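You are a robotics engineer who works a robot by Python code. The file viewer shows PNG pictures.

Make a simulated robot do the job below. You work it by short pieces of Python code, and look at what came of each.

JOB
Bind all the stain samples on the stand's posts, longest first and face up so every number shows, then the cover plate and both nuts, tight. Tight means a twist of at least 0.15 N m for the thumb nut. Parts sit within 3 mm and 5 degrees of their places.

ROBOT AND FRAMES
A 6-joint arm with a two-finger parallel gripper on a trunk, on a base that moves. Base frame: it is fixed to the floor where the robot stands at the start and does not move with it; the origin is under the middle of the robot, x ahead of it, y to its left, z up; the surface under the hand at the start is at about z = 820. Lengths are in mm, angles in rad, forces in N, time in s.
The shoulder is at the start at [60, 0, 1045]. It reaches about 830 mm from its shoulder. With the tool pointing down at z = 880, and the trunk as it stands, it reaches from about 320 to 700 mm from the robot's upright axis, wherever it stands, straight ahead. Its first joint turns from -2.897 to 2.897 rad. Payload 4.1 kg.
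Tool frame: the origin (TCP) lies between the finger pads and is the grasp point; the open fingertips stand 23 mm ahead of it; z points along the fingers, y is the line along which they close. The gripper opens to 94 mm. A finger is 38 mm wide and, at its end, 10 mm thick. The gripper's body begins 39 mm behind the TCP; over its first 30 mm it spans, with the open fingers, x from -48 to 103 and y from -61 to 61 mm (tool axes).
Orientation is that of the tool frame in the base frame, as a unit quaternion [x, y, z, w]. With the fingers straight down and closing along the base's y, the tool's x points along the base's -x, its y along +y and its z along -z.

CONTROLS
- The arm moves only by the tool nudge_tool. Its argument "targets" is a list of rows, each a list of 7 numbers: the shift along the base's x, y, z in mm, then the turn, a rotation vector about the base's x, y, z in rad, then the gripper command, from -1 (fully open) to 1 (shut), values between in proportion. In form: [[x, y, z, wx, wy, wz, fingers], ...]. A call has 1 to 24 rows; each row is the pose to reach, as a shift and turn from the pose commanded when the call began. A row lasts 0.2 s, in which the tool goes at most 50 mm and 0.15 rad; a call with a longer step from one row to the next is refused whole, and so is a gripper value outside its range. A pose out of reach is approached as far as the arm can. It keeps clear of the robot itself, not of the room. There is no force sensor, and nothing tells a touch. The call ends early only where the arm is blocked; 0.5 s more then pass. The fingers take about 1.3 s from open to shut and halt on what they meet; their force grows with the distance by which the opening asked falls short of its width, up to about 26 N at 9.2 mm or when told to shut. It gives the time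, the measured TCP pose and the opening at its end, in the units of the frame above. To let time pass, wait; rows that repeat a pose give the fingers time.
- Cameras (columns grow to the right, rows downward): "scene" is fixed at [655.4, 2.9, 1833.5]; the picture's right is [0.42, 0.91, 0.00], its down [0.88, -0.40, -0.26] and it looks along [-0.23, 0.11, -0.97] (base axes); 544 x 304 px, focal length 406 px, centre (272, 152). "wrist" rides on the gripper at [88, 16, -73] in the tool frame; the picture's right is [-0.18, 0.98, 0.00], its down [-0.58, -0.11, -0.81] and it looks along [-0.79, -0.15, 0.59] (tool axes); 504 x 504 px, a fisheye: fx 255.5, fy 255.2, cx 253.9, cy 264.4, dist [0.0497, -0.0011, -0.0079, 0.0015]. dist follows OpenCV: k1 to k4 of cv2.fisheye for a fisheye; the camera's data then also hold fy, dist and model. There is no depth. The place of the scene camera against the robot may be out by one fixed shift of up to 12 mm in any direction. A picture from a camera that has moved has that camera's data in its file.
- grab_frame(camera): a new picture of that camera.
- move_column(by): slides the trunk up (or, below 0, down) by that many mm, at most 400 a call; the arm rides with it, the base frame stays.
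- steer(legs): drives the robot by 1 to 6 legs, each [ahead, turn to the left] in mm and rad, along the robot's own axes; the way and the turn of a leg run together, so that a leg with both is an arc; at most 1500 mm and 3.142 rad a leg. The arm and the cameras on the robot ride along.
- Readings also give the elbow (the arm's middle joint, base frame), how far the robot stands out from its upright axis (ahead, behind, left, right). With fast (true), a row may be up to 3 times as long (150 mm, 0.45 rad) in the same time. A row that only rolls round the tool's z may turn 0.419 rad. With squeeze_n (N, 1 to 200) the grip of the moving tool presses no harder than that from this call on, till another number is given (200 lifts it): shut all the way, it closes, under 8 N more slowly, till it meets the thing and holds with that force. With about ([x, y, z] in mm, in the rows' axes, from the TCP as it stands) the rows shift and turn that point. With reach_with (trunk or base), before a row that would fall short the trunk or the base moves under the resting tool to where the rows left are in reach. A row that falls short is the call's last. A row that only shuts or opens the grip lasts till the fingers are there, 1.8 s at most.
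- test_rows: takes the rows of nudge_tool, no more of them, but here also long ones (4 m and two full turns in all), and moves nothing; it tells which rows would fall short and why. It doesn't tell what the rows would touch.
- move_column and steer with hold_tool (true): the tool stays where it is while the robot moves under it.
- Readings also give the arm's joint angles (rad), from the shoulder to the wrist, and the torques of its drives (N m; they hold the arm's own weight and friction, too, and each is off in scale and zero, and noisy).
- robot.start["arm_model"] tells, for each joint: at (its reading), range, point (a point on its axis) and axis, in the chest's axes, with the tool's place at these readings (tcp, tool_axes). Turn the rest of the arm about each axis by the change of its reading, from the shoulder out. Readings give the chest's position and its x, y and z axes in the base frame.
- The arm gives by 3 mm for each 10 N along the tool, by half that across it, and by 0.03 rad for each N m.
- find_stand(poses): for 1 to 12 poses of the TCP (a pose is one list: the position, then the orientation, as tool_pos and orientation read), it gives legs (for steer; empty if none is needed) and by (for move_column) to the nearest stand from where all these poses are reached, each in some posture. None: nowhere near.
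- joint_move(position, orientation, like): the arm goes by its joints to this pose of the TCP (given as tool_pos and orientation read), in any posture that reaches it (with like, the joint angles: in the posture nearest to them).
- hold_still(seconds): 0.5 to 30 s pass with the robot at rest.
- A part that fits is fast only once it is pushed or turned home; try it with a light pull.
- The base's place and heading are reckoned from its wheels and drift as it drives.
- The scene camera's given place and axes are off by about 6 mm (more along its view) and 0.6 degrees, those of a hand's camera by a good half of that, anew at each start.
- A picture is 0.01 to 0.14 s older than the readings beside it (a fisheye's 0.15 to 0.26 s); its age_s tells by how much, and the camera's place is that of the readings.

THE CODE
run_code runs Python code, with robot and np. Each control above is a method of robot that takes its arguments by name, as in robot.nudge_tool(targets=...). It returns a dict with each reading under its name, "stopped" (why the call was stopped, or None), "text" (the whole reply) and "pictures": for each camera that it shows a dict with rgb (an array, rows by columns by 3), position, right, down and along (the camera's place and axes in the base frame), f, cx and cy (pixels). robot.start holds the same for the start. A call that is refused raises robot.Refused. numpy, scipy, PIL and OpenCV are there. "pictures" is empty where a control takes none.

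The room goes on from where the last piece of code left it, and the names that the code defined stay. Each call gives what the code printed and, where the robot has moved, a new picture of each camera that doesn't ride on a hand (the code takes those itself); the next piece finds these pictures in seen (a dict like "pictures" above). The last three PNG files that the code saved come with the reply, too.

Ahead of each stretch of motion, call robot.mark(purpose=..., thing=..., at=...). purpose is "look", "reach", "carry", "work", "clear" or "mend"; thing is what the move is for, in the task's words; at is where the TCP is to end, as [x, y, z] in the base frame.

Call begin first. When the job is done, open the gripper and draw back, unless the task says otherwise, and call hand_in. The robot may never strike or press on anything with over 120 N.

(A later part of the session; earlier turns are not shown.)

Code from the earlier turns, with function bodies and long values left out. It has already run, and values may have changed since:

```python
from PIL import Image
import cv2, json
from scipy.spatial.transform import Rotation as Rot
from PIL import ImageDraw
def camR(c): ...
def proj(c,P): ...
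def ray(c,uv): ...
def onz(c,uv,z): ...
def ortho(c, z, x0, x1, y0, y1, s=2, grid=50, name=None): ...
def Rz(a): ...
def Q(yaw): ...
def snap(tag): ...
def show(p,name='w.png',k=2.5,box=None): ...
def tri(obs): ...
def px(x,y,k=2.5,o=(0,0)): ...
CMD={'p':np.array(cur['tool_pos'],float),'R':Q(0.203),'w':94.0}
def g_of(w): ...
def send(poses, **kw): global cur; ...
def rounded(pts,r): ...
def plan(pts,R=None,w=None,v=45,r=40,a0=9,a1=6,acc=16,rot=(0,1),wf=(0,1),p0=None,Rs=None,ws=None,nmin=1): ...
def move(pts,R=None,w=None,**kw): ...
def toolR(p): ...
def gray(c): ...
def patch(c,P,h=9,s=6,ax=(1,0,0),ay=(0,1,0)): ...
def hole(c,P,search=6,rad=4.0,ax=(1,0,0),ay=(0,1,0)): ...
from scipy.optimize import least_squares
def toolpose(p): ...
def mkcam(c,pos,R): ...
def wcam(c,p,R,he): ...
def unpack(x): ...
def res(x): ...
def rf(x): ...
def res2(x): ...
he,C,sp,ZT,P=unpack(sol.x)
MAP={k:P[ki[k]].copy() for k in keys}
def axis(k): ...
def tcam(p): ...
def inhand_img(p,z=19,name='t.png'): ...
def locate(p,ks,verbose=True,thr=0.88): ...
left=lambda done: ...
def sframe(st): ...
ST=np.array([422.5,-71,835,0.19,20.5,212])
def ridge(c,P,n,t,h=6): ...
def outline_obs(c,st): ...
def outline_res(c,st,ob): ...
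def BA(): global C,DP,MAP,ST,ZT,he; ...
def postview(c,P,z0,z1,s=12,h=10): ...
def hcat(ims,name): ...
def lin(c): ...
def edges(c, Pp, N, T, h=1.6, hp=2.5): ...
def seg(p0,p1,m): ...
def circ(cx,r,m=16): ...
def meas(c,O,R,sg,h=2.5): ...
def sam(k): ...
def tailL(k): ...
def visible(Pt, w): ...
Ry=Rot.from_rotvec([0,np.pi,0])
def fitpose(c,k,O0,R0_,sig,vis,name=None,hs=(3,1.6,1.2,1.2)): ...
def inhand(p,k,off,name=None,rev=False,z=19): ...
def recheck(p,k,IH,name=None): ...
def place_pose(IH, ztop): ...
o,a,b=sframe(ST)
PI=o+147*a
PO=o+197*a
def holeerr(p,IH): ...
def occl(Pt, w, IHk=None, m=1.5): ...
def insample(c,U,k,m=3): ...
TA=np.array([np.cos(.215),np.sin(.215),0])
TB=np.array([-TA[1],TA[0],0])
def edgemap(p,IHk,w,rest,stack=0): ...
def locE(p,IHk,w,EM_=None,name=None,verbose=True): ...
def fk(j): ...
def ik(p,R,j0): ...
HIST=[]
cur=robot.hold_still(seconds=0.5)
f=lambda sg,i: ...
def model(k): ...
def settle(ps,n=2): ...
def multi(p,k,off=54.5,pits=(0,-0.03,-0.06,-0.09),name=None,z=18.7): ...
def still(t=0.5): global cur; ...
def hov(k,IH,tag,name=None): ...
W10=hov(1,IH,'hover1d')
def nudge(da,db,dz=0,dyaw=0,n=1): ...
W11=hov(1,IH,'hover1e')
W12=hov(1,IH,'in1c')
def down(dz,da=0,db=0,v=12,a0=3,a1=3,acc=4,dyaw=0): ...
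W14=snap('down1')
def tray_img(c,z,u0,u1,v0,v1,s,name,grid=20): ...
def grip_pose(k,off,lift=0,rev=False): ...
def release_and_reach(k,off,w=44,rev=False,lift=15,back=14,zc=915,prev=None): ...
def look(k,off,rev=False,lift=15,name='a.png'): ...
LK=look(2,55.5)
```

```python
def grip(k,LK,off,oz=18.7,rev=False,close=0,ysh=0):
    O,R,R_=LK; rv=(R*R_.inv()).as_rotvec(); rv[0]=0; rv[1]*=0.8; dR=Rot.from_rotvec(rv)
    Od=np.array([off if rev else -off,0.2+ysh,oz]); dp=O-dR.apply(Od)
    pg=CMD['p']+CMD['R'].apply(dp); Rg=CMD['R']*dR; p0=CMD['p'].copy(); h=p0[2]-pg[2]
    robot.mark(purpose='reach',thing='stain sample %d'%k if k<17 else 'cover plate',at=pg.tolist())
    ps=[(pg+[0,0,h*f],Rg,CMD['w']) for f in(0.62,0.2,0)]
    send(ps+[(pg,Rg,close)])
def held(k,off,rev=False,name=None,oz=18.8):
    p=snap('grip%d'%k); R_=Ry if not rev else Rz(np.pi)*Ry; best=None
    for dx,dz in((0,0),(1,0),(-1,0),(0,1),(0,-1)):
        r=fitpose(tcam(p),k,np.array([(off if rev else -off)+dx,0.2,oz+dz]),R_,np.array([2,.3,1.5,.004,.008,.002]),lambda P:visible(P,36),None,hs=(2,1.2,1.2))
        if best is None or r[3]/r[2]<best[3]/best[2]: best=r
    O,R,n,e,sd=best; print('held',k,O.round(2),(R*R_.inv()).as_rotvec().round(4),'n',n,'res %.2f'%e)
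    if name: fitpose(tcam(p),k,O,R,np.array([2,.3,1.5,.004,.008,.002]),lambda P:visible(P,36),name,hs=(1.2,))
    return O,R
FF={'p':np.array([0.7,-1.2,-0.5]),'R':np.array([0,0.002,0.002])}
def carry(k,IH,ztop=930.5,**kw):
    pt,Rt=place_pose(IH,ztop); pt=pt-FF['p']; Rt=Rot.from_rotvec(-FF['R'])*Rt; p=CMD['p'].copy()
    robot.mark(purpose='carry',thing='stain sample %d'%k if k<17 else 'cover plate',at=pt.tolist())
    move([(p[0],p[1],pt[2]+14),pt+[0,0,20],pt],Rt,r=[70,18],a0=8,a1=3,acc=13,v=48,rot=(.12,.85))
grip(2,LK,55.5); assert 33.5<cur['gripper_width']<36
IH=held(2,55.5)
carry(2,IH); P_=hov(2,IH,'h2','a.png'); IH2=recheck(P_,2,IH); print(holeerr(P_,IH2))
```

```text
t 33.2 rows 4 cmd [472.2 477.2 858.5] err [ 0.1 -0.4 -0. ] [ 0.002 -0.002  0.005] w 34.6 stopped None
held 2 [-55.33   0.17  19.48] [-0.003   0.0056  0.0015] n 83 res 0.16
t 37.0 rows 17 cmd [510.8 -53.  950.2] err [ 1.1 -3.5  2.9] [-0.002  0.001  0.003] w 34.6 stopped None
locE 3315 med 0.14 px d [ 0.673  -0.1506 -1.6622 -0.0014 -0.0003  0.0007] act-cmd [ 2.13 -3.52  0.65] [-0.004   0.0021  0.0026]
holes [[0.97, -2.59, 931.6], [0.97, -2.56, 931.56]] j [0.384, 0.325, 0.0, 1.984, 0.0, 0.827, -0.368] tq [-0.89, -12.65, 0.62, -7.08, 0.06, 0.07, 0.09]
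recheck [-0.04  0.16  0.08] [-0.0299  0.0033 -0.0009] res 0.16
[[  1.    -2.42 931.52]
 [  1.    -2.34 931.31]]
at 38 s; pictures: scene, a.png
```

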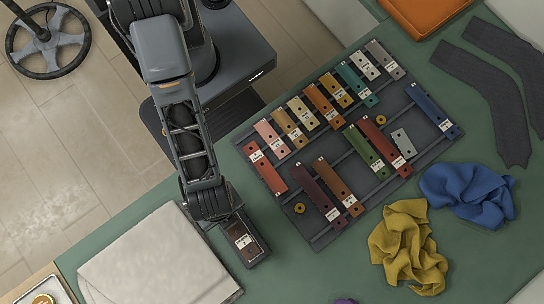

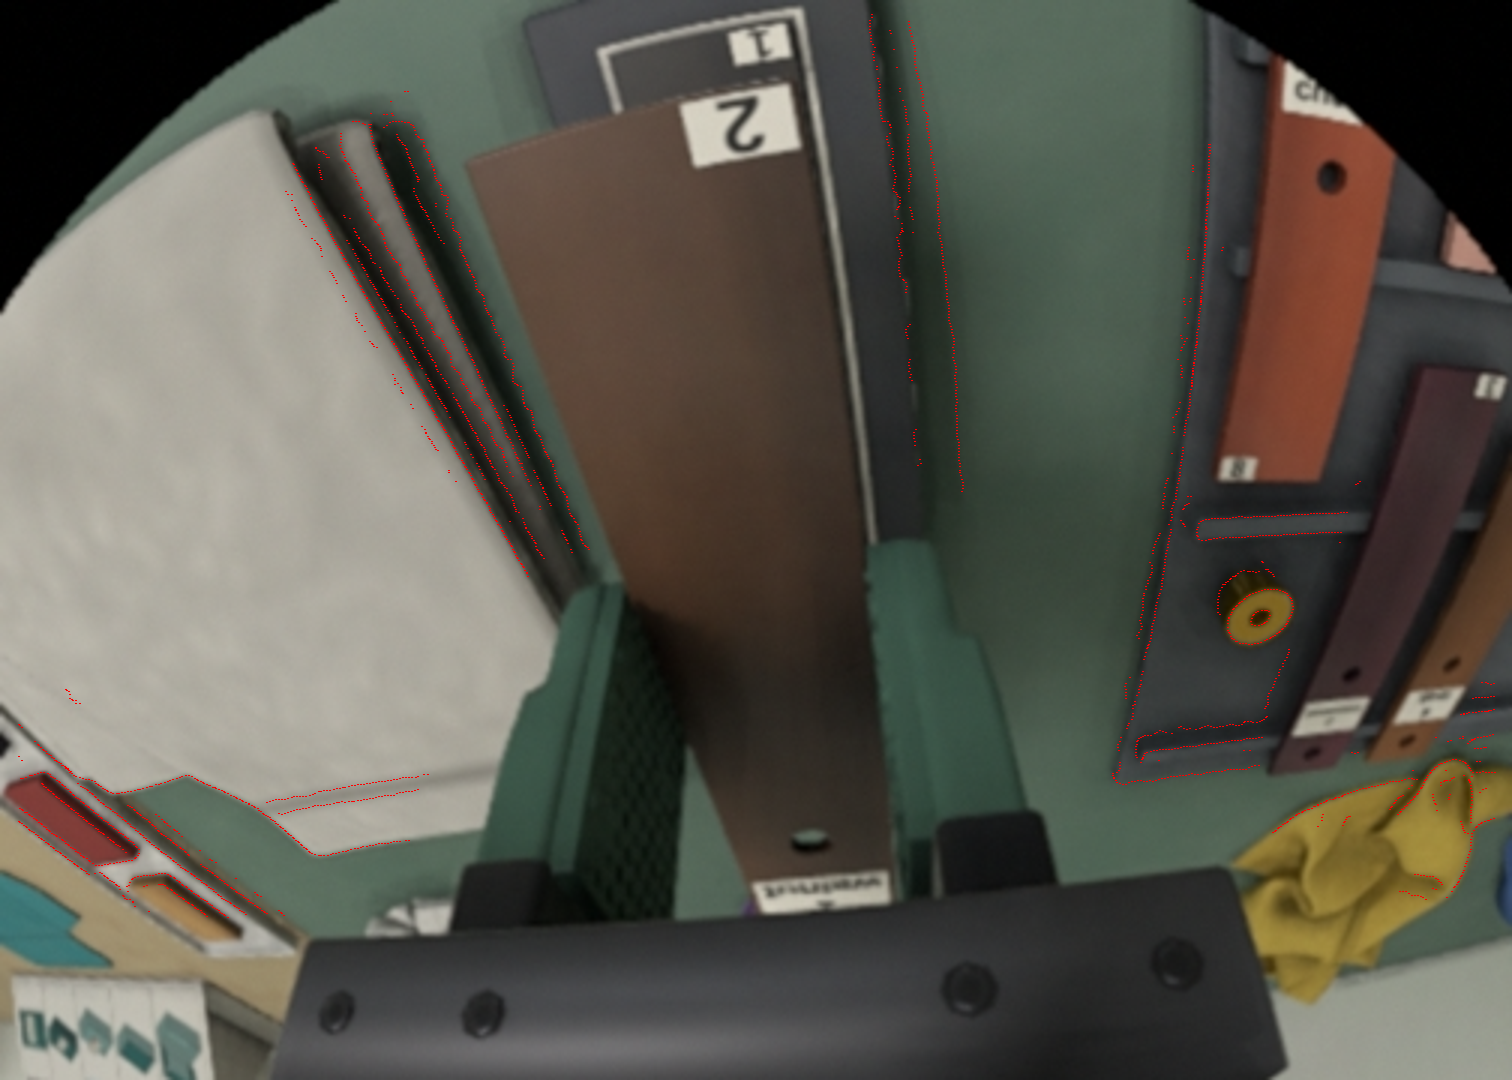

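```python
nudge(-1.0,2.5,-3,n=2)
P_=hov(2,IH,'h2b')
```

```text
t 38.2 rows 2 cmd [509.4 -50.7 947.2] err [ 0.5 -2.6  0.4] [-0.002  0.001  0.003] w 34.6 stopped None
locE 3225 med 0.20 px d [-0.2151 -0.2814 -0.7234 -0.0025 -0.0002  0.0003] act-cmd [ 1.17 -2.51 -0.02] [-0.0044  0.0018  0.0029]
holes [[-0.79, 1.09, 927.94], [-0.79, 1.14, 927.91]] j [0.377, 0.325, 0.0, 1.998, 0.0, 0.813, -0.361] tq [-0.67, -12.59, 0.45, -7.26, 0.05, 0.06, 0.07]
at 39 s; pictures: scene
```

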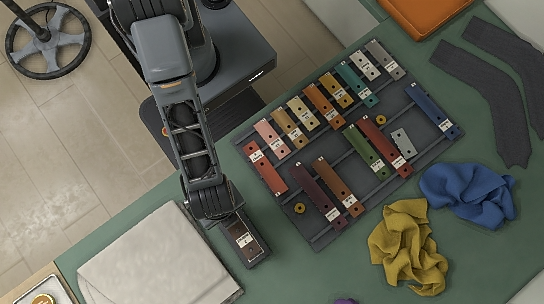

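```python
for i in range(3):
    still(0.7); P_=hov(2,IH,'h2c'); print(cur['clock'],cur['tool_pos'])
```

```text
locE 3292 med 0.20 px d [-0.1702 -0.373  -0.6495 -0.0024 -0.0002  0.0001] act-cmd [ 1.21 -2.6   0.05] [-0.0043  0.0018  0.0028]
holes [[-0.77, 0.99, 928.02], [-0.77, 1.03, 927.99]] j [0.377, 0.325, 0.0, 1.998, 0.0, 0.813, -0.361] tq [-0.56, -13.11, 0.46, -7.0, 0.07, 0.05, 0.07]
39.9 [510.1, -53.4, 947.9]
locE 3279 med 0.20 px d [-0.168  -0.3656 -0.666  -0.0025 -0.0003  0.0002] act-cmd [ 1.21 -2.6   0.03] [-0.0043  0.0018  0.0028]
holes [[-0.77, 0.99, 928.0], [-0.77, 1.03, 927.97]] j [0.377, 0.325, 0.0, 1.998, 0.0, 0.813, -0.361] tq [-0.65, -12.6, 0.18, -7.04, 0.03, 0.02, 0.05]
41.1 [510.1, -53.4, 947.9]
locE 3289 med 0.20 px d [-0.1665 -0.3791 -0.658  -0.0024 -0.0003  0.0002] act-cmd [ 1.21 -2.61  0.04] [-0.0043  0.0018  0.0028]
holes [[-0.77, 0.98, 928.01], [-0.77, 1.02, 927.98]] j [0.377, 0.325, 0.0, 1.998, 0.0, 0.813, -0.361] tq [-0.54, -12.7, 0.1, -7.15, 0.06, 0.02, 0.07]
42.4 [510.1, -53.4, 947.9]
at 42 s; pictures: scene
```

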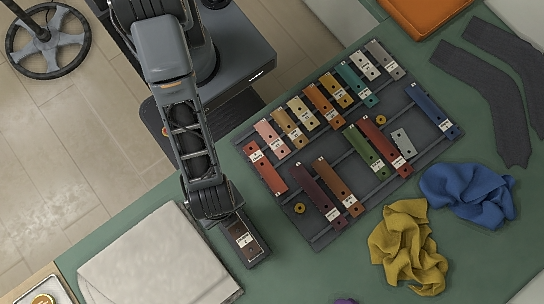

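```python
SS=np.array([0.75,-1.05,-0.3])
def aim(P_,gain=1.0):
    # commanded pose that would centre the holes once the arm's error has faded to SS
    e=P_['e'].mean(0); return P_['pa']-e[0]*a-e[1]*b-SS
t=aim(P_); t[2]=CMD['p'][2]-0.8; p0=CMD['p'].copy(); print(t-p0)
send([(p0+(t-p0)*f,CMD['R'],0) for f in(.4,.7,.9,1,1)])
P_=hov(2,IH,'h2d')
```

```text
[ 1.40284791 -2.40393177 -0.8       ]
t 43.5 rows 5 cmd [510.8 -53.1 946.4] err [ 1.9 -1.3 -1. ] [-0.003  0.003  0.003] w 34.6 stopped None
locE 3192 med 0.21 px d [ 0.0889  0.0789 -0.9604 -0.0023 -0.0005  0.0008] act-cmd [ 1.71 -1.05 -1.43] [-0.0046  0.0023  0.0026]
holes [[0.94, -0.21, 925.71], [0.94, -0.18, 925.66]] j [0.379, 0.335, 0.0, 1.993, 0.0, 0.808, -0.363] tq [-0.68, -13.2, 0.15, -6.82, 0.06, 0.06, 0.08]
at 44 s; pictures: scene
```

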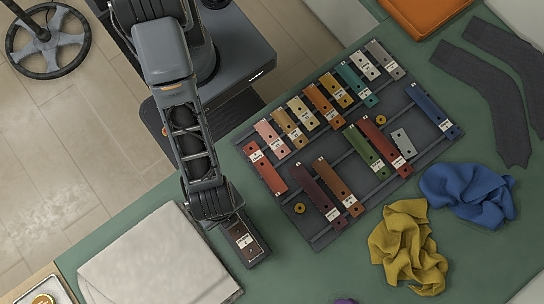

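```python
recheck(P_,2,IH)
nudge(-0.7,0.1,-2.5,n=3)
P_=hov(2,IH,'in2'); recheck(P_,2,IH); show(P_,'b.png',14,(235,255,305,310))
for p in HIST[-7:]+[W10,W11,W12]: print(p['tag'],(ik(p['pa'],p['Ra'],p['j'])-ik(p['cp'],p['cR'],p['j'])).round(4),ik(p['cp'],p['cR'],p['j']).round(4))
```

```text
recheck [-0.12  0.34  0.1 ] [-0.0025  0.001  -0.002 ] res 0.13
t 45.0 rows 3 cmd [510.1 -53.2 943.9] err [ 1.  -0.4 -0.2] [-0.003  0.003  0.003] w 34.6 stopped None
locE 3182 med 0.24 px d [ 0.0161 -1.1552 -0.8503 -0.0031 -0.0005  0.0003] act-cmd [ 1.16 -1.35 -0.81] [-0.0047  0.0022  0.0027]
holes [[-0.36, -0.3, 923.84], [-0.36, -0.26, 923.79]] j [0.38, 0.337, 0.0, 1.998, 0.0, 0.803, -0.365] tq [-0.84, -12.83, 0.36, -7.01, 0.1, 0.05, 0.08]
recheck [-0.05  0.36 -0.15] [-0.0259  0.0026 -0.002 ] res 0.14
h2 [ 0.0058  0.0065  0.     -0.012  -0.0058  0.007  -0.0045] [ 0.3762  0.3209  0.      1.9983  0.003   0.8151 -0.359 ]
h2b [ 0.0036  0.0046  0.     -0.0068 -0.0063  0.0032 -0.0022] [ 0.3713  0.3221  0.      2.0076  0.003   0.8046 -0.3541]
h2c [ 0.0039  0.0046  0.     -0.0071 -0.0062  0.0035 -0.0023] [ 0.3713  0.3221  0.      2.0076  0.003   0.8046 -0.3541]
h2c [ 0.0038  0.0046  0.     -0.007  -0.0063  0.0034 -0.0023] [ 0.3713  0.3221  0.      2.0076  0.003   0.8046 -0.3541]
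h2c [ 0.0039  0.0046  0.     -0.0071 -0.0062  0.0035 -0.0025] [ 0.3713  0.3221  0.      2.0076  0.003   0.8046 -0.3541]
h2d [-0.0003  0.0083  0.     -0.0072 -0.0068  0.0003  0.0024] [ 0.3766  0.3283  0.      2.0013  0.0031  0.8047 -0.3594]
in2 [ 0.0006  0.0057  0.     -0.0056 -0.007   0.0012  0.0015] [ 0.3769  0.3315  0.      2.0058  0.0031  0.797  -0.3598]
hover1d [-0.0017  0.0056  0.     -0.0017 -0.0041 -0.0027  0.002 ] [ 0.3727  0.3261  0.      1.9967 -0.0035  0.8217 -0.3481]
hover1e [-0.0018  0.0051  0.     -0.0026 -0.0044 -0.0009  0.0027] [ 0.3761  0.3299  0.      1.9896 -0.0035  0.825  -0.3516]
in1c [ 0.0001  0.0041  0.     -0.0041 -0.0054  0.0019  0.0015] [ 0.3761  0.3417  0.      1.9941 -0.0035  0.8087 -0.3515]
at 45 s; pictures: scene, b.png
```

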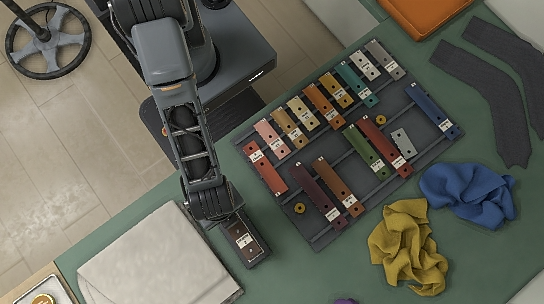

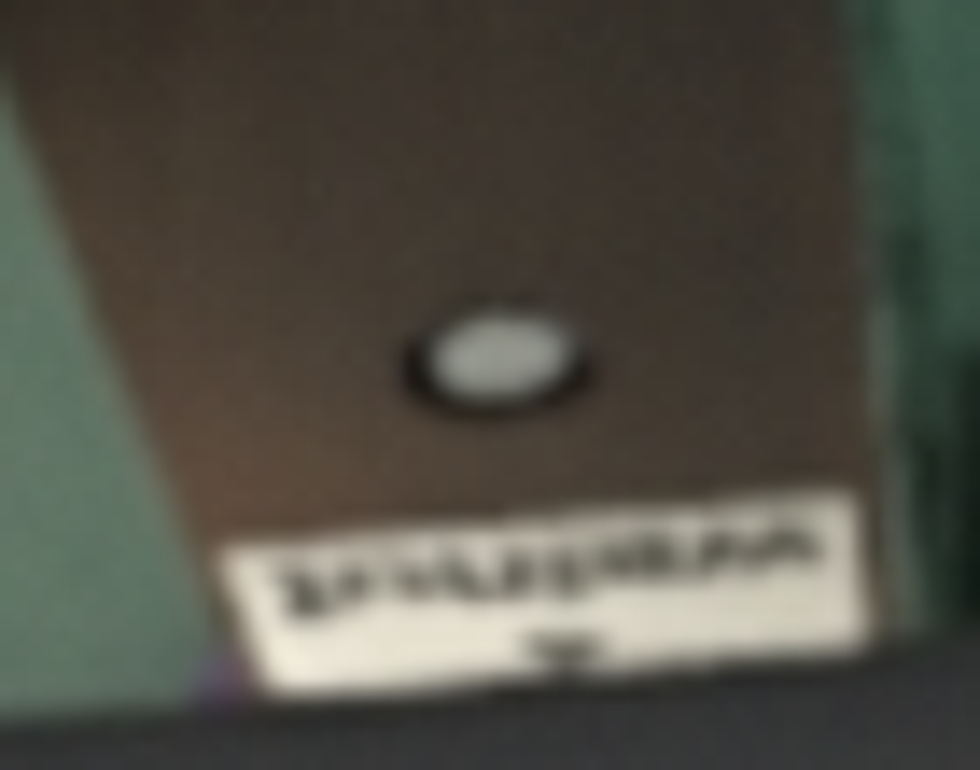

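```python
SS=np.array([1.0,-1.1,-0.6])
def seat_z(k,IH):
    O,R=IH; zt=O[2]+(0-O[0])*R.apply([1,0,0])[2]/R.apply([1,0,0])[0]
    return ST[2]+4*(k-1)+max(zt+4,23.1)+0.5-SS[2]
def lower(k,IH,P_,name='a.png'):
    t=aim(P_); d=t-CMD['p']; z=seat_z(k,IH)
    robot.mark(purpose='carry',thing='stain sample %d'%k if k<17 else 'cover plate',at=[t[0],t[1],z])
    send(down(CMD['p'][2]-z,0.7*d@a,0.7*d@b,v=11))
    still(); p=snap('down%d'%k); print(cur['tool_pos'],cur['joint torques'])
    r=fitpose(tcam(p),k,IH[0],IH[1],np.array([.5,.3,1.5,.003,.02,.003]),lambda P:visible(P,36),name,hs=(2,1.2,1.2)); print('after',(r[0]-IH[0]).round(2),(r[1]*IH[1].inv()).as_rotvec().round(4),round(r[3],2)); return p
Pd=lower(2,IH,P_)
```

```text
t 47.7 rows 10 cmd [510.4 -53.1 864.4] err [3.  0.9 7.7] [-0.002 -0.007 -0.003] w 35.1 stopped None
[513.5, -52.3, 872.0] [0.2, -5.72, 0.32, 0.71, -0.12, 0.71, -0.01]
after [ 0.15 -0.   -0.29] [ 0.0001 -0.0633 -0.0016] 0.18
at 48 s; pictures: scene, a.png
```

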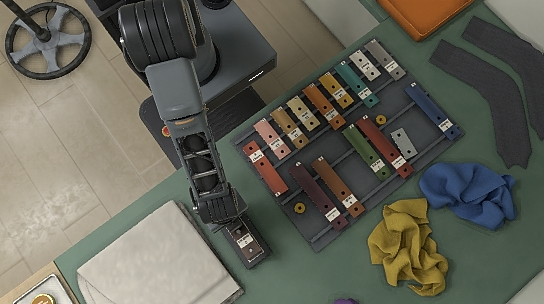

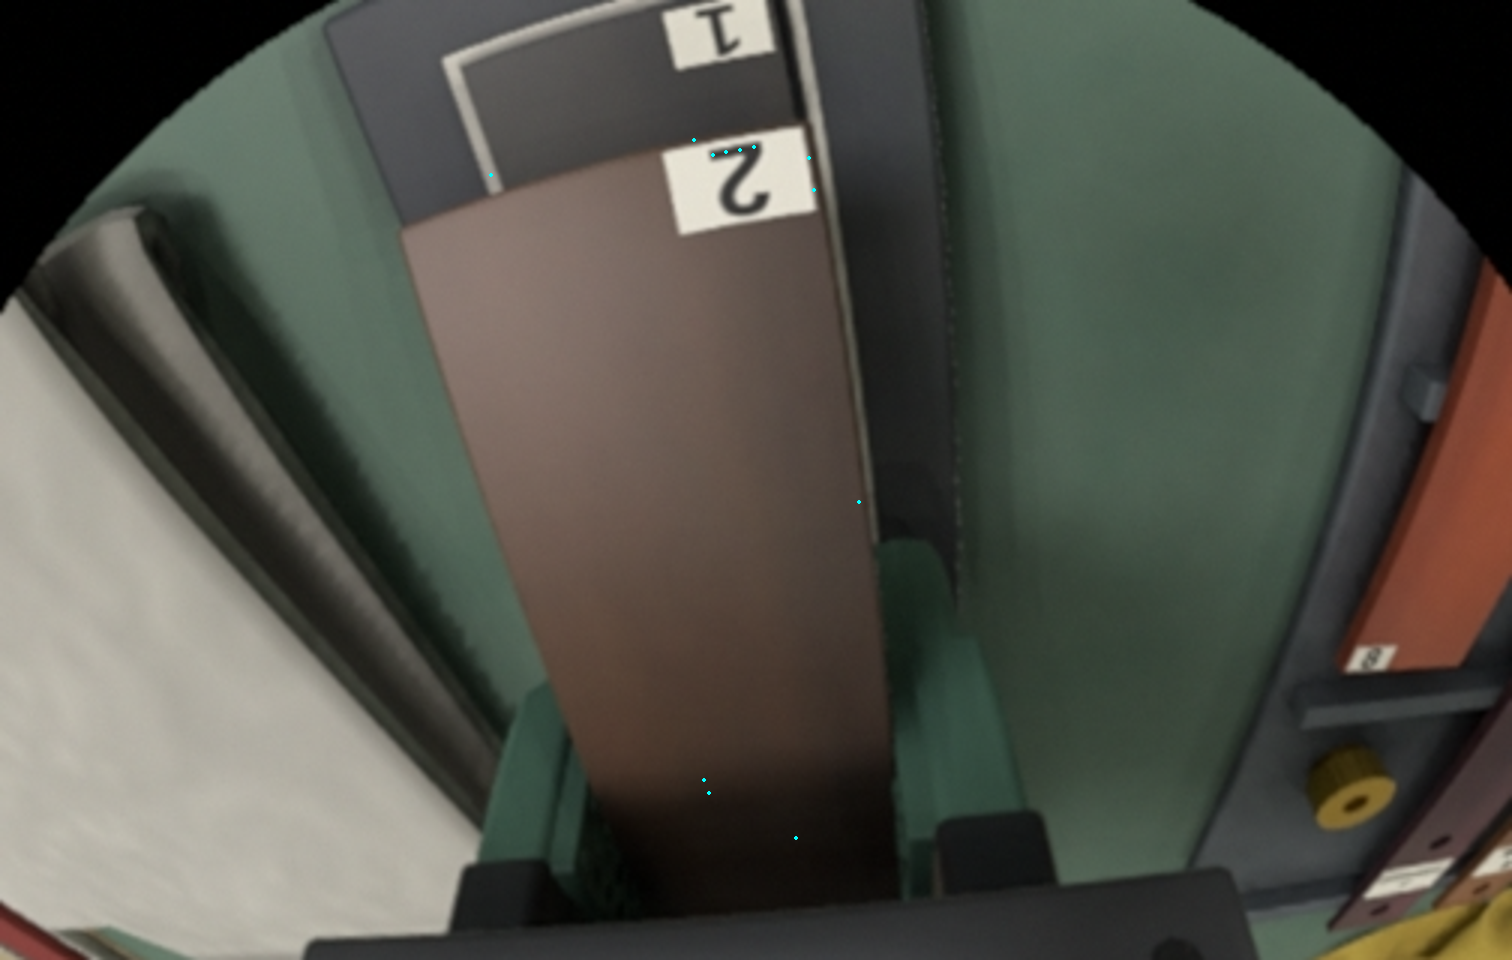

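```python
c=tcam(Pd); L=tailL(2)
pts=[((-L,-18,0),(402,230)),((-L,18,0),(806,123)),((-L+7.7,5.95,0),(680,235)),((-L+7.7,17.4,0),(817,211))]
def rs(x):
    R=Rot.from_rotvec(x[3:])*Ry; r=[(proj(c,x[:3]+R.apply(P))-px(*u,3)) for P,u in pts]
    for u,y in(((600,800),-18),((520,590),-18),((893,780),18),((870,520),18)):
        d=ray(c,px(*u,3)); nz=R.apply([0,0,1]); q=R.inv().apply(c['position']+d*((x[:3]-c['position'])@nz)/(d@nz)-x[:3]); r.append([(q[1]-y)*2])
    return np.concatenate(r+[[x[3]/0.02]])
s=least_squares(rs,[-55,0,-10,0,-.1,0]); print(s.x.round(3),s.fun.round(1))
O,R,n,e,sd=fitpose(c,2,s.x[:3],Rot.from_rotvec(s.x[3:])*Ry,np.array([2,.5,3,.01,.03,.005]),lambda P:(P[:,0]>10),'a.png',hs=(1.5,1.2,1.2)); print(O,(R*Ry.inv()).as_rotvec(),n,e)
p0,R_=toolpose(Pd); Pd['pa'],Pd['Ra']=p0+[0,0,0],R_; print(holeerr(Pd,(O,R)),'tail',p0+R_.apply(O+R.apply([-L,0,0])))
Image.fromarray(seen['scene']['rgb']).crop((205,190,285,280)).resize((1120,1260),Image.BICUBIC).save('s.png')
```

```text
[-54.6    -0.091 -33.659   0.003  -0.242   0.001] [ 0.1  0.   0.6 -0.3 -0.1  0.2 -0.4  0.1  0.  -0.  -0.3  0.5  0.1]
[-53.79086267   0.43478721 -36.97698174] [ 0.00315311 -0.26365969 -0.00167487] 51 0.17642356210700721
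[[  1.13   1.97 909.71]
 [ -0.79   2.03 923.43]] tail [436.3107638  -66.12309799 871.8305781 ]
at 48 s; pictures: a.png, s.png
```

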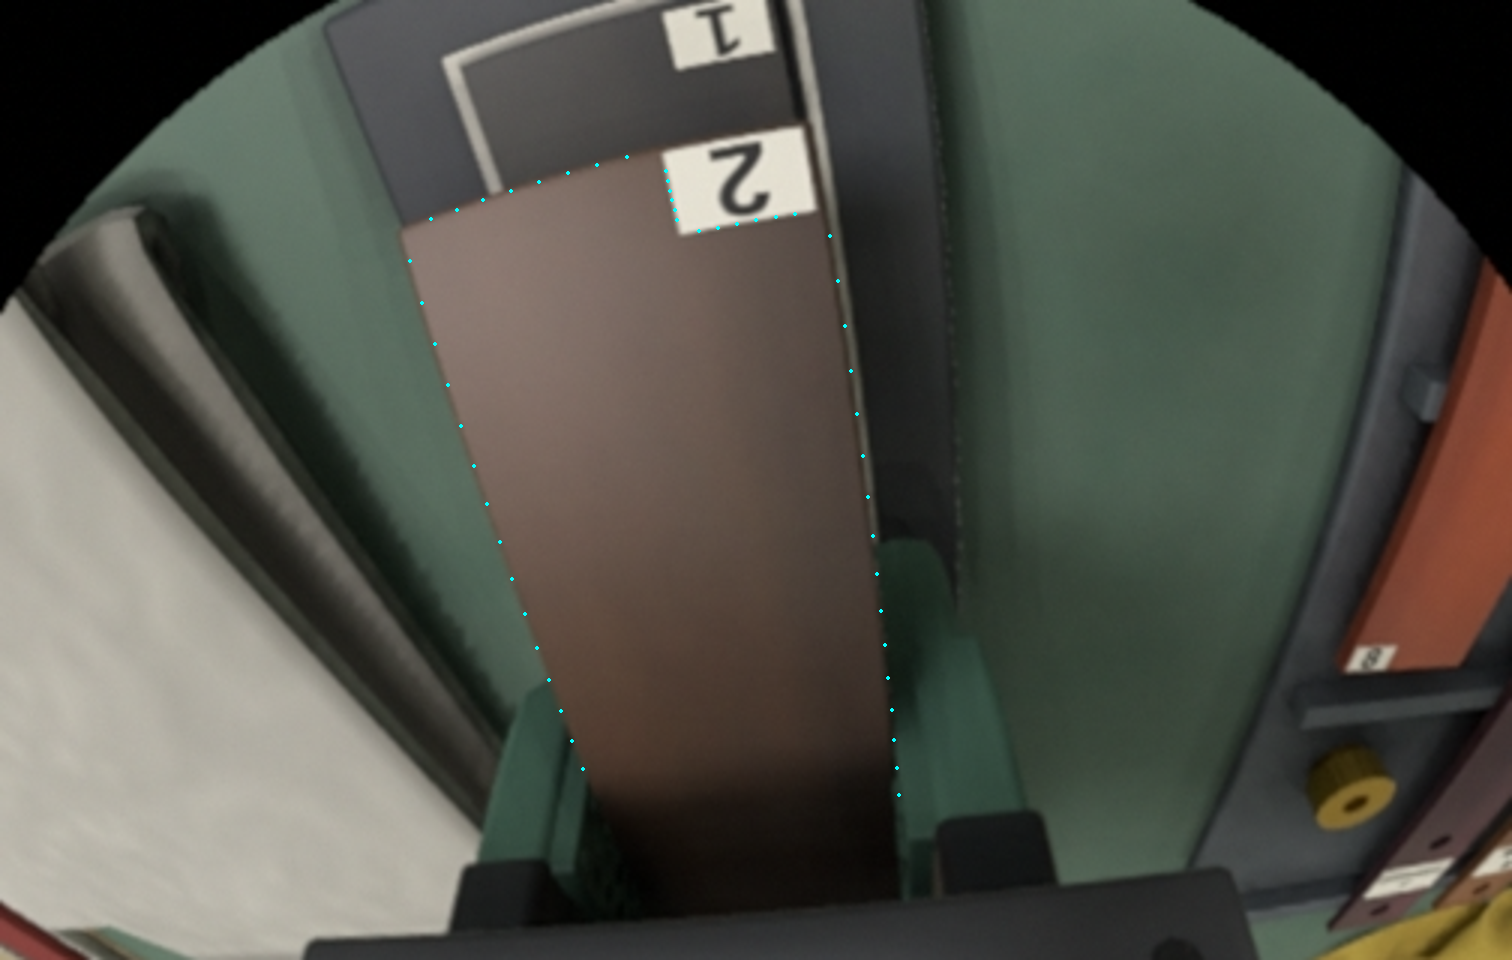

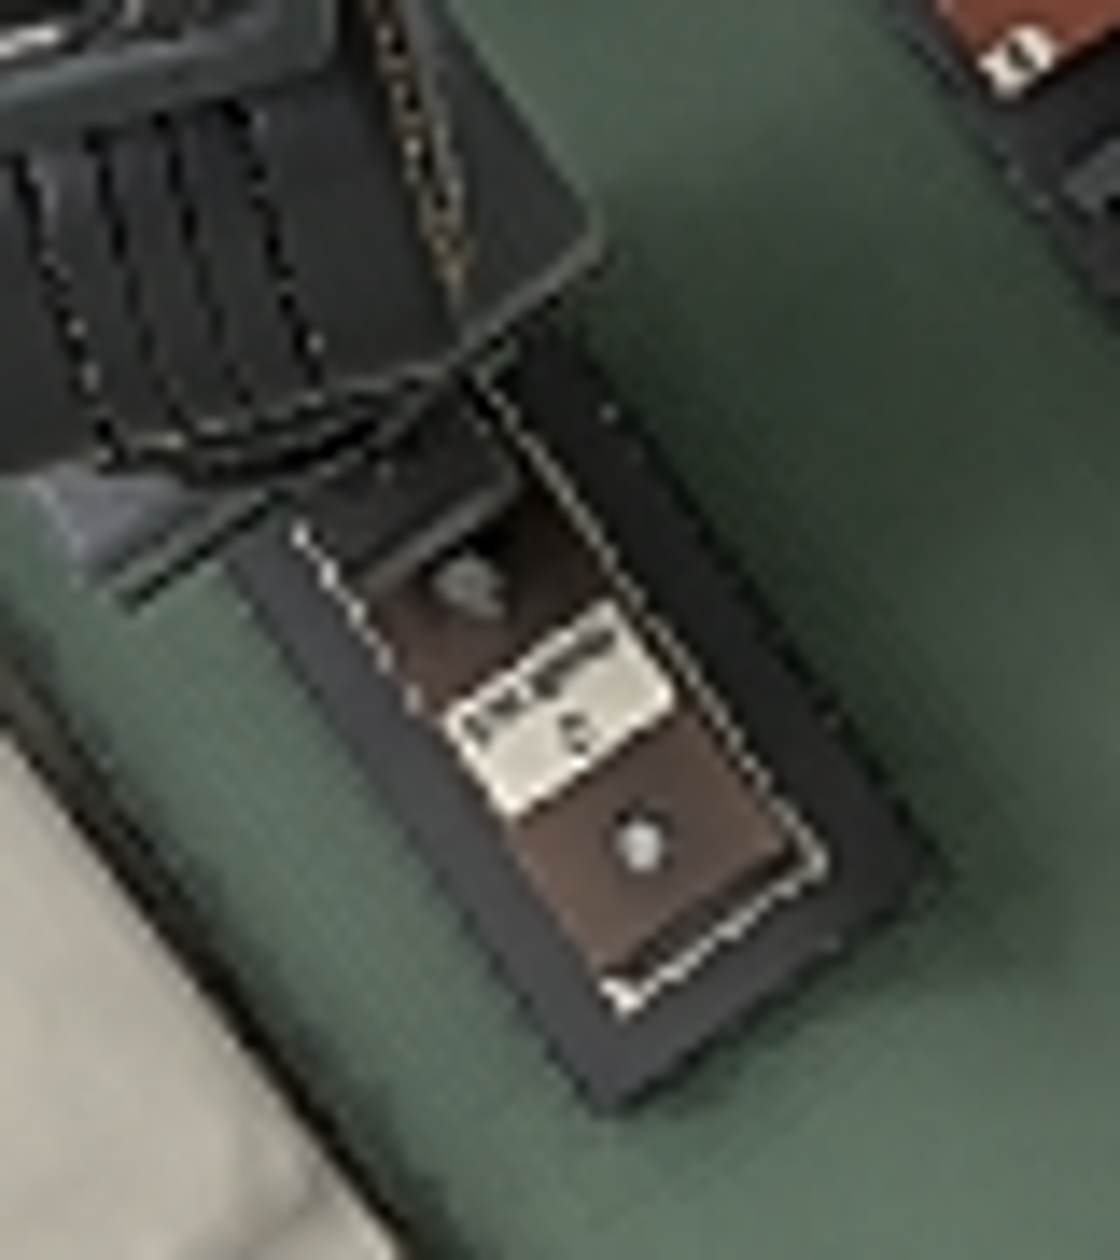

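```python
robot.mark(purpose='mend',thing='stain sample 2',at=[508,-53.5,878])
p0=CMD['p'].copy(); R_=CMD['R']; p1=p0+0.8*a+[0,0,8.3]; piv=np.array([PI[0],PI[1],907])-SS
ps=[(p0+(p1-p0)*f,R_,0) for f in(.5,1)]
for t in(.03,.065,.1,.1):
    r=Rot.from_rotvec(b*t); ps.append((piv+r.apply(p1-piv),r*R_,0))
send(ps); still(); Pd=snap('unwedge'); print(cur['tool_pos'],cur['joint torques'])
O,R,n,e,sd=fitpose(tcam(Pd),2,O,R,np.array([2,.5,3,.01,.03,.005]),lambda P:(P[:,0]>10),'a.png',hs=(3,2,1.5,1.2,1.2)); print(O,(R*Ry.inv()).as_rotvec(),n,e)
Pd['pa'],Pd['Ra']=toolpose(Pd); print(holeerr(Pd,(O,R)))
def stand_check():
    Sx=dict(C['S']); Sx['rgb']=robot.grab_frame(camera='scene')['pictures']['scene']['rgb']
    out=[]
    for c in(C['S'],Sx):
        g=cv2.cvtColor(patch(c,PO+[0,0,0]-4*a,48,4,a,b)[0],cv2.COLOR_RGB2GRAY); out.append(g)
    m=np.zeros_like(out[0],np.uint8); X,Y=np.meshgrid(*[np.arange(-48,48.01,.25)]*2,indexing='ij'); m[(X>-15)&((np.abs(Y)>25)|(X>27))]=1
    Wm_=np.eye(2,3,dtype=np.float32); cc,Wm_=cv2.findTransformECC(out[0],out[1],Wm_,cv2.MOTION_TRANSLATION,(3,100,1e-6),m,5)
    print('stand shift a,b',(Wm_[1,2]/4).round(2),(Wm_[0,2]/4).round(2),round(cc,3))
stand_check()
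```

```text
t 49.4 rows 6 cmd [508.  -53.5 878.3] err [1.6 0.  0.4] [-0.003 -0.    -0.005] w 34.6 stopped None
[509.7, -53.6, 878.6] [-0.62, -14.02, 0.3, -6.01, 0.07, 0.13, 0.07]
[-53.71507345   0.61889822 -37.41736618] [ 0.00299587 -0.26625109 -0.00316338] 51 0.338318938642808
[[  0.05   0.87 910.83]
 [ -0.71   0.83 919.49]]
stand shift a,b -0.07 0.3 0.829
at 50 s; pictures: scene, a.png
```

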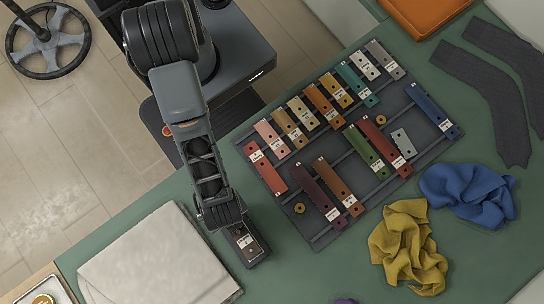

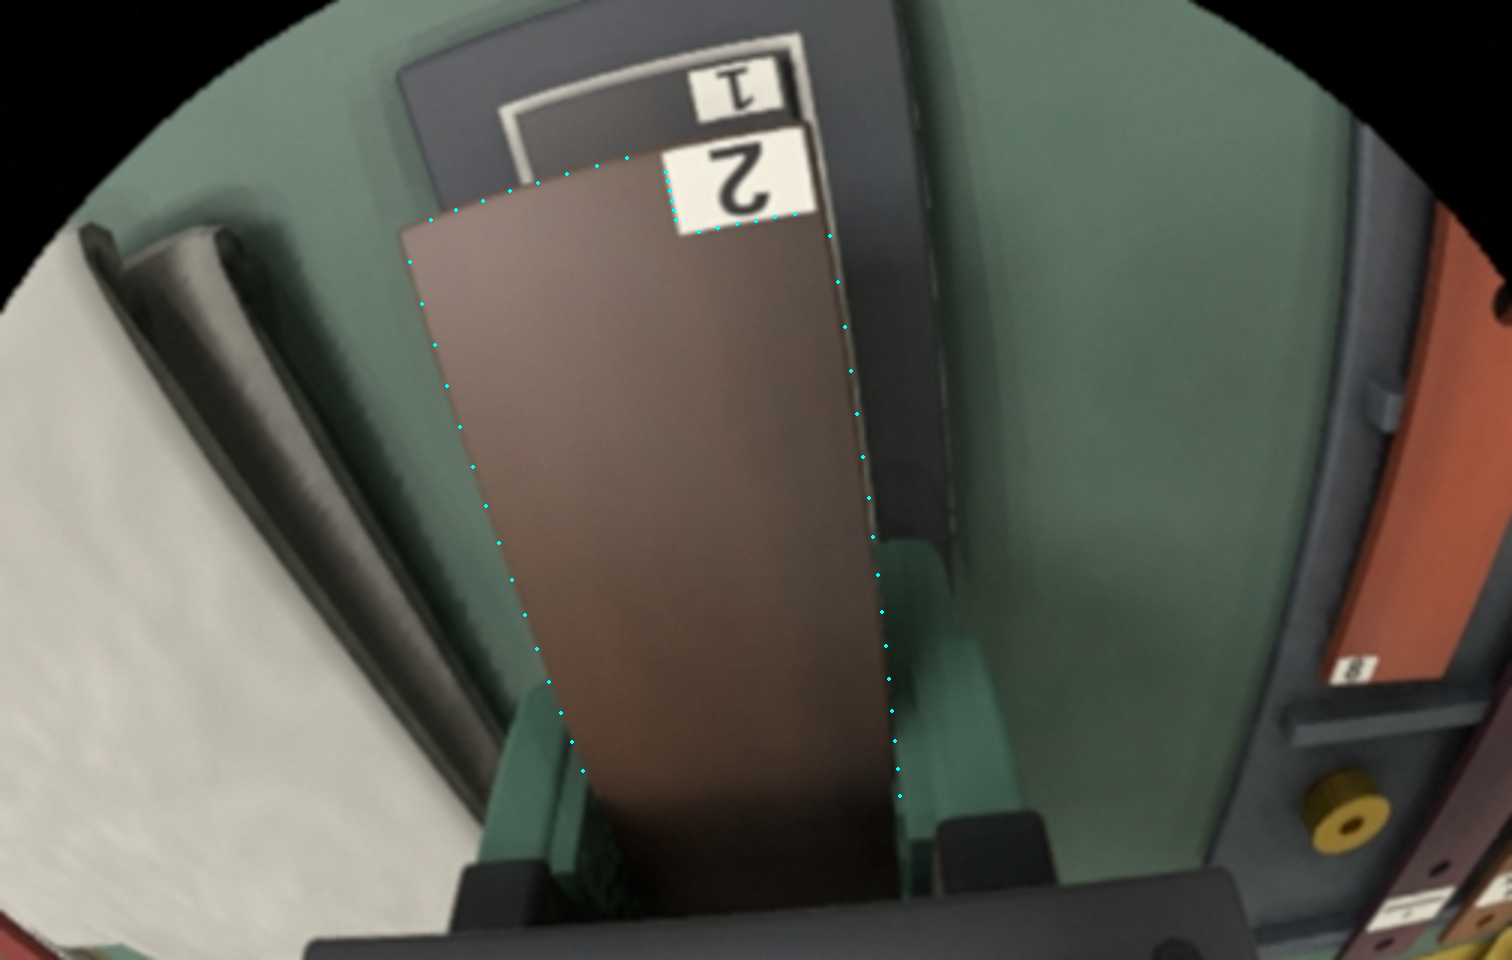

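```python
send([(CMD['p'].copy(),CMD['R'],46)]); still(); Pd=snap('open2'); print(cur['tool_pos'],cur['joint torques']); show(Pd,'a.png',3,(0,0,504,340))
Image.fromarray(robot.grab_frame(camera='scene')['pictures']['scene']['rgb']).crop((205,190,285,280)).resize((1120,1260),Image.BICUBIC).save('s.png')
```

```text
t 50.7 rows 1 cmd [508.  -53.5 878.3] err [1.8 0.  0.4] [-0.001 -0.    -0.003] w 46.0 stopped None
[509.8, -53.5, 878.6] [-0.86, -13.99, 0.58, -6.09, 0.05, 0.15, 0.02]
at 51 s; pictures: scene, a.png, s.png
```

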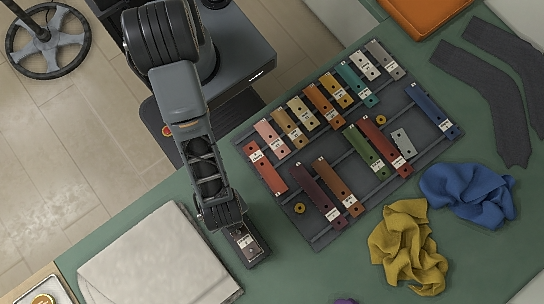

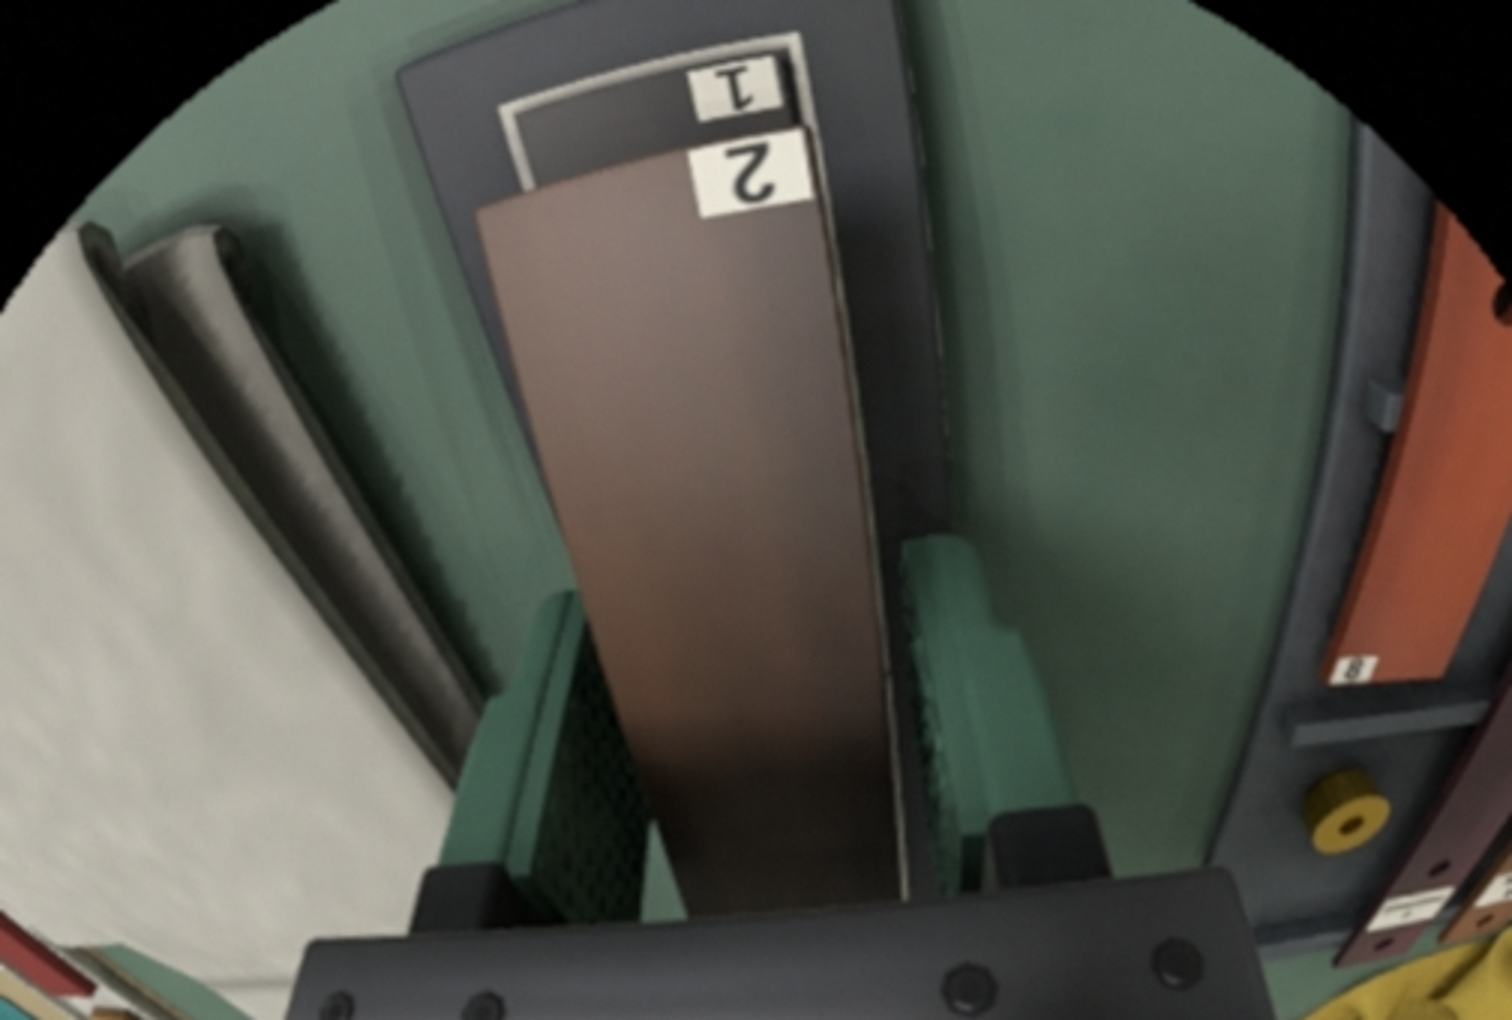

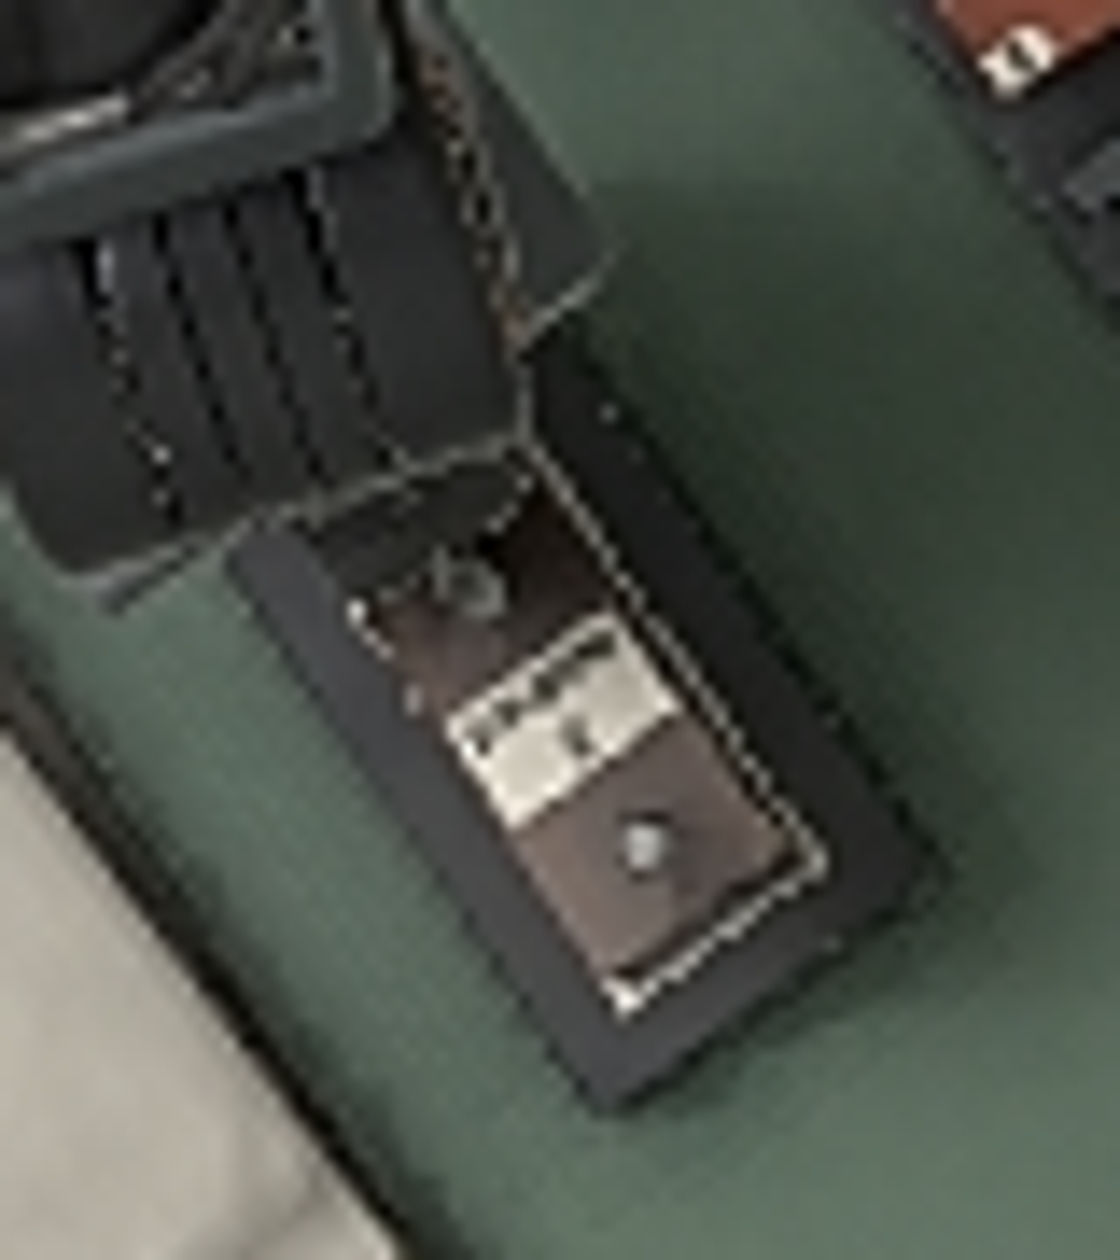

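```python
c=tcam(Pd); L=tailL(2)
pts=[((-L,-18,0),(476,211)),((-L,18,0),(806,125)),((-L+7.7,5.95,0),(701,217)),((-L+7.7,17.4,0),(813,198))]
eds=(((688,915),-18),((600,660),-18),((540,460),-18),((900,880),18),((873,560),18))
def rs(x):
    R=Rot.from_rotvec(x[3:])*Ry; r=[(proj(c,x[:3]+R.apply(P))-px(*u,3)) for P,u in pts]
    for u,y in eds:
        d=ray(c,px(*u,3)); nz=R.apply([0,0,1]); q=R.inv().apply(c['position']+d*((x[:3]-c['position'])@nz)/(d@nz)-x[:3]); r.append([(q[1]-y)*2])
    return np.concatenate(r+[[x[3]/0.02]])
s=least_squares(rs,[-55,0,-10,0,-.2,0]); print(s.x.round(3),s.fun.round(1))
O,R,n,e,sd=fitpose(c,2,s.x[:3],Rot.from_rotvec(s.x[3:])*Ry,np.array([2,.5,3,.03,.03,.01]),lambda P:visible(P,46)&(P[:,0]>-25),'a.png',hs=(1.5,1.2,1.2)); print(O,(R*Ry.inv()).as_rotvec(),n,e)
Pd['pa'],Pd['Ra']=toolpose(Pd); print(holeerr(Pd,(O,R)),Pd['pa']+Pd['Ra'].apply(O+R.apply([-L,0,0])))
```

```text
[-55.155   0.314 -21.804  -0.007  -0.286  -0.002] [-0.8 -0.7 -0.1  0.6  0.4  0.1 -0.2  0.   0.5 -0.6 -0.5 -0.7  0.6 -0.4]
[-54.30093664   0.47408587 -27.54460331] [-0.16355896 -0.29352845 -0.02102962] 65 0.256103219784905
[[ -0.15   0.79 900.95]
 [ -1.17   0.44 910.98]] [432.60345298 -66.83127782 873.2838803 ]
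at 51 s; pictures: a.png
```

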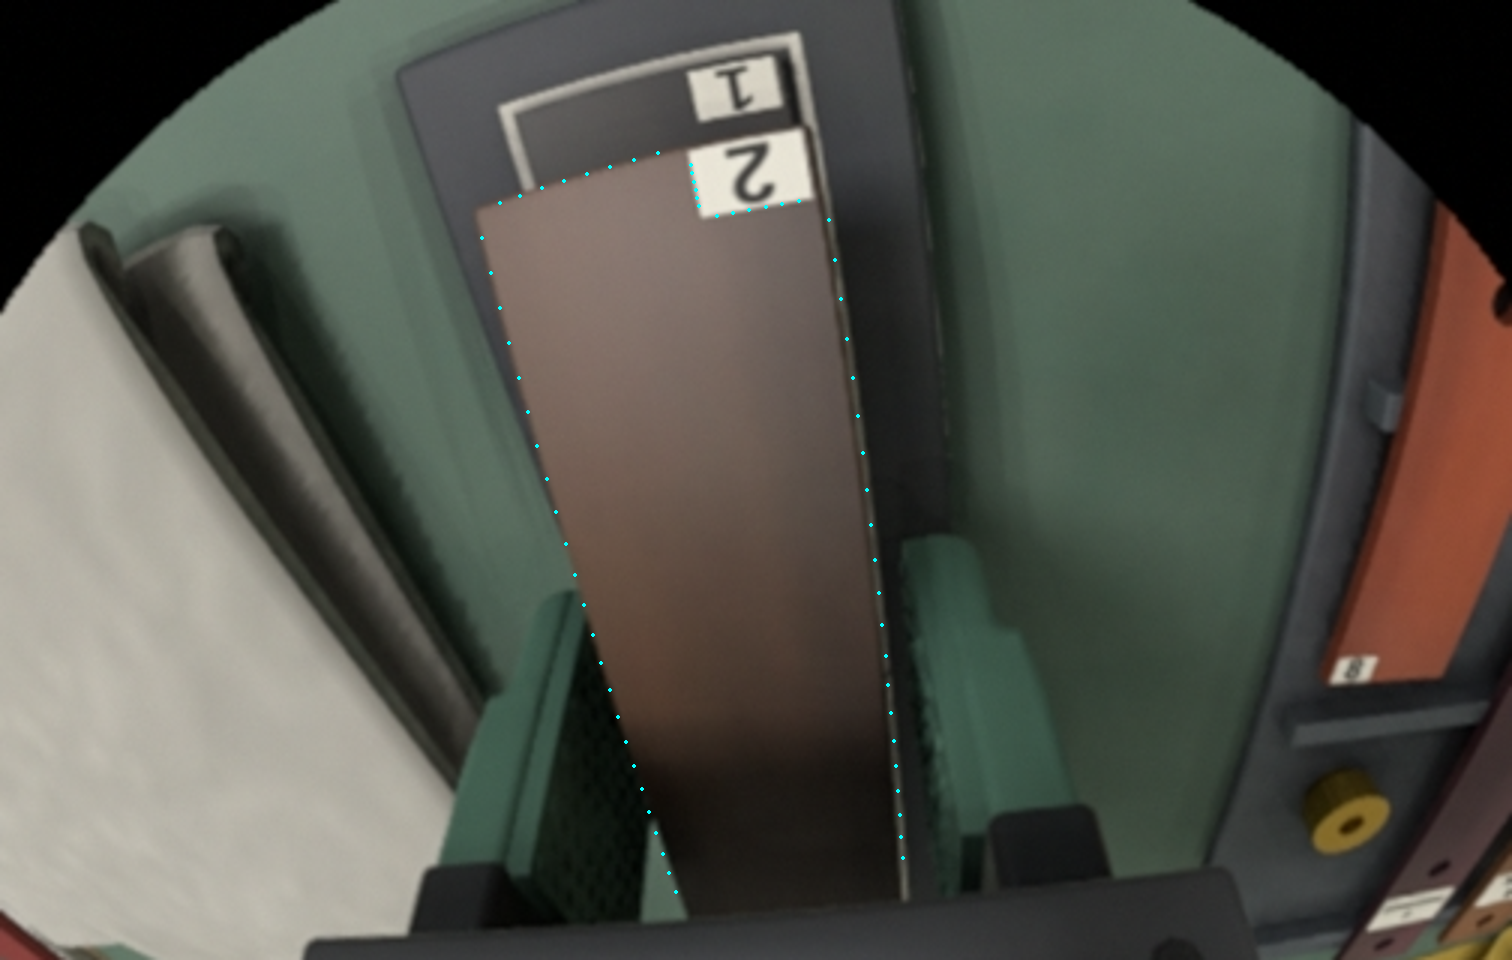

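```python
Rl=Rot.from_rotvec(-FF['R'])*Q(ST[3]); Rt=Rot.from_rotvec(-0.19*b)*Rl
nrm=Rot.from_rotvec(-0.19*b).apply([0,0,1]); mid=np.array([PI[0],PI[1],903])+25*a
pg=mid+nrm*(18.8+9)-SS; p=CMD['p'].copy()
robot.mark(purpose='mend',thing='stain sample 2',at=pg.tolist())
move([p-4*a+[0,0,48],pg],Rt,r=30,v=20,a0=6,a1=3,acc=7,rot=(0,.85))
still(); Pd=snap('preB2'); show(Pd,'b.png',3,(0,0,504,340))
R_=Ry
best=None
for dz in(-4,-2,0,2,4):
  for pit in(-.02,0,.02):
    r=fitpose(tcam(Pd),2,np.array([25,0,28+dz]),Rot.from_rotvec([0,pit,0])*Ry,np.array([2,1,3,.05,.03,.01]),lambda P:visible(P,48),None,hs=(2.5,1.5,1.2,1.2))
    if best is None or r[3]/r[2]<best[3]/best[2]: best=r
O,R,n,e,sd=fitpose(tcam(Pd),2,best[0],best[1],np.array([2,1,3,.05,.03,.01]),lambda P:visible(P,48),'a.png',hs=(1.2,)); print(O,(R*Ry.inv()).as_rotvec(),n,e,sd)
Pd['pa'],Pd['Ra']=toolpose(Pd); print(holeerr(Pd,(O,R)))
```

```text
t 53.3 rows 9 cmd [584.4 -39.1 930.9] err [-0.5 -1.3  0.8] [-0.002  0.001  0.001] w 46.0 stopped None
[24.81353773  0.65940653 30.10492016] [-0.08588065  0.03000131  0.01254173] 97 0.18156863290254413 [0.17201032 0.03872802 0.18390056 0.0055991  0.00201707 0.00087854]
[[  0.07   0.59 896.86]
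 [ -0.58  -0.03 904.89]]
at 54 s; pictures: scene, b.png, a.png
```

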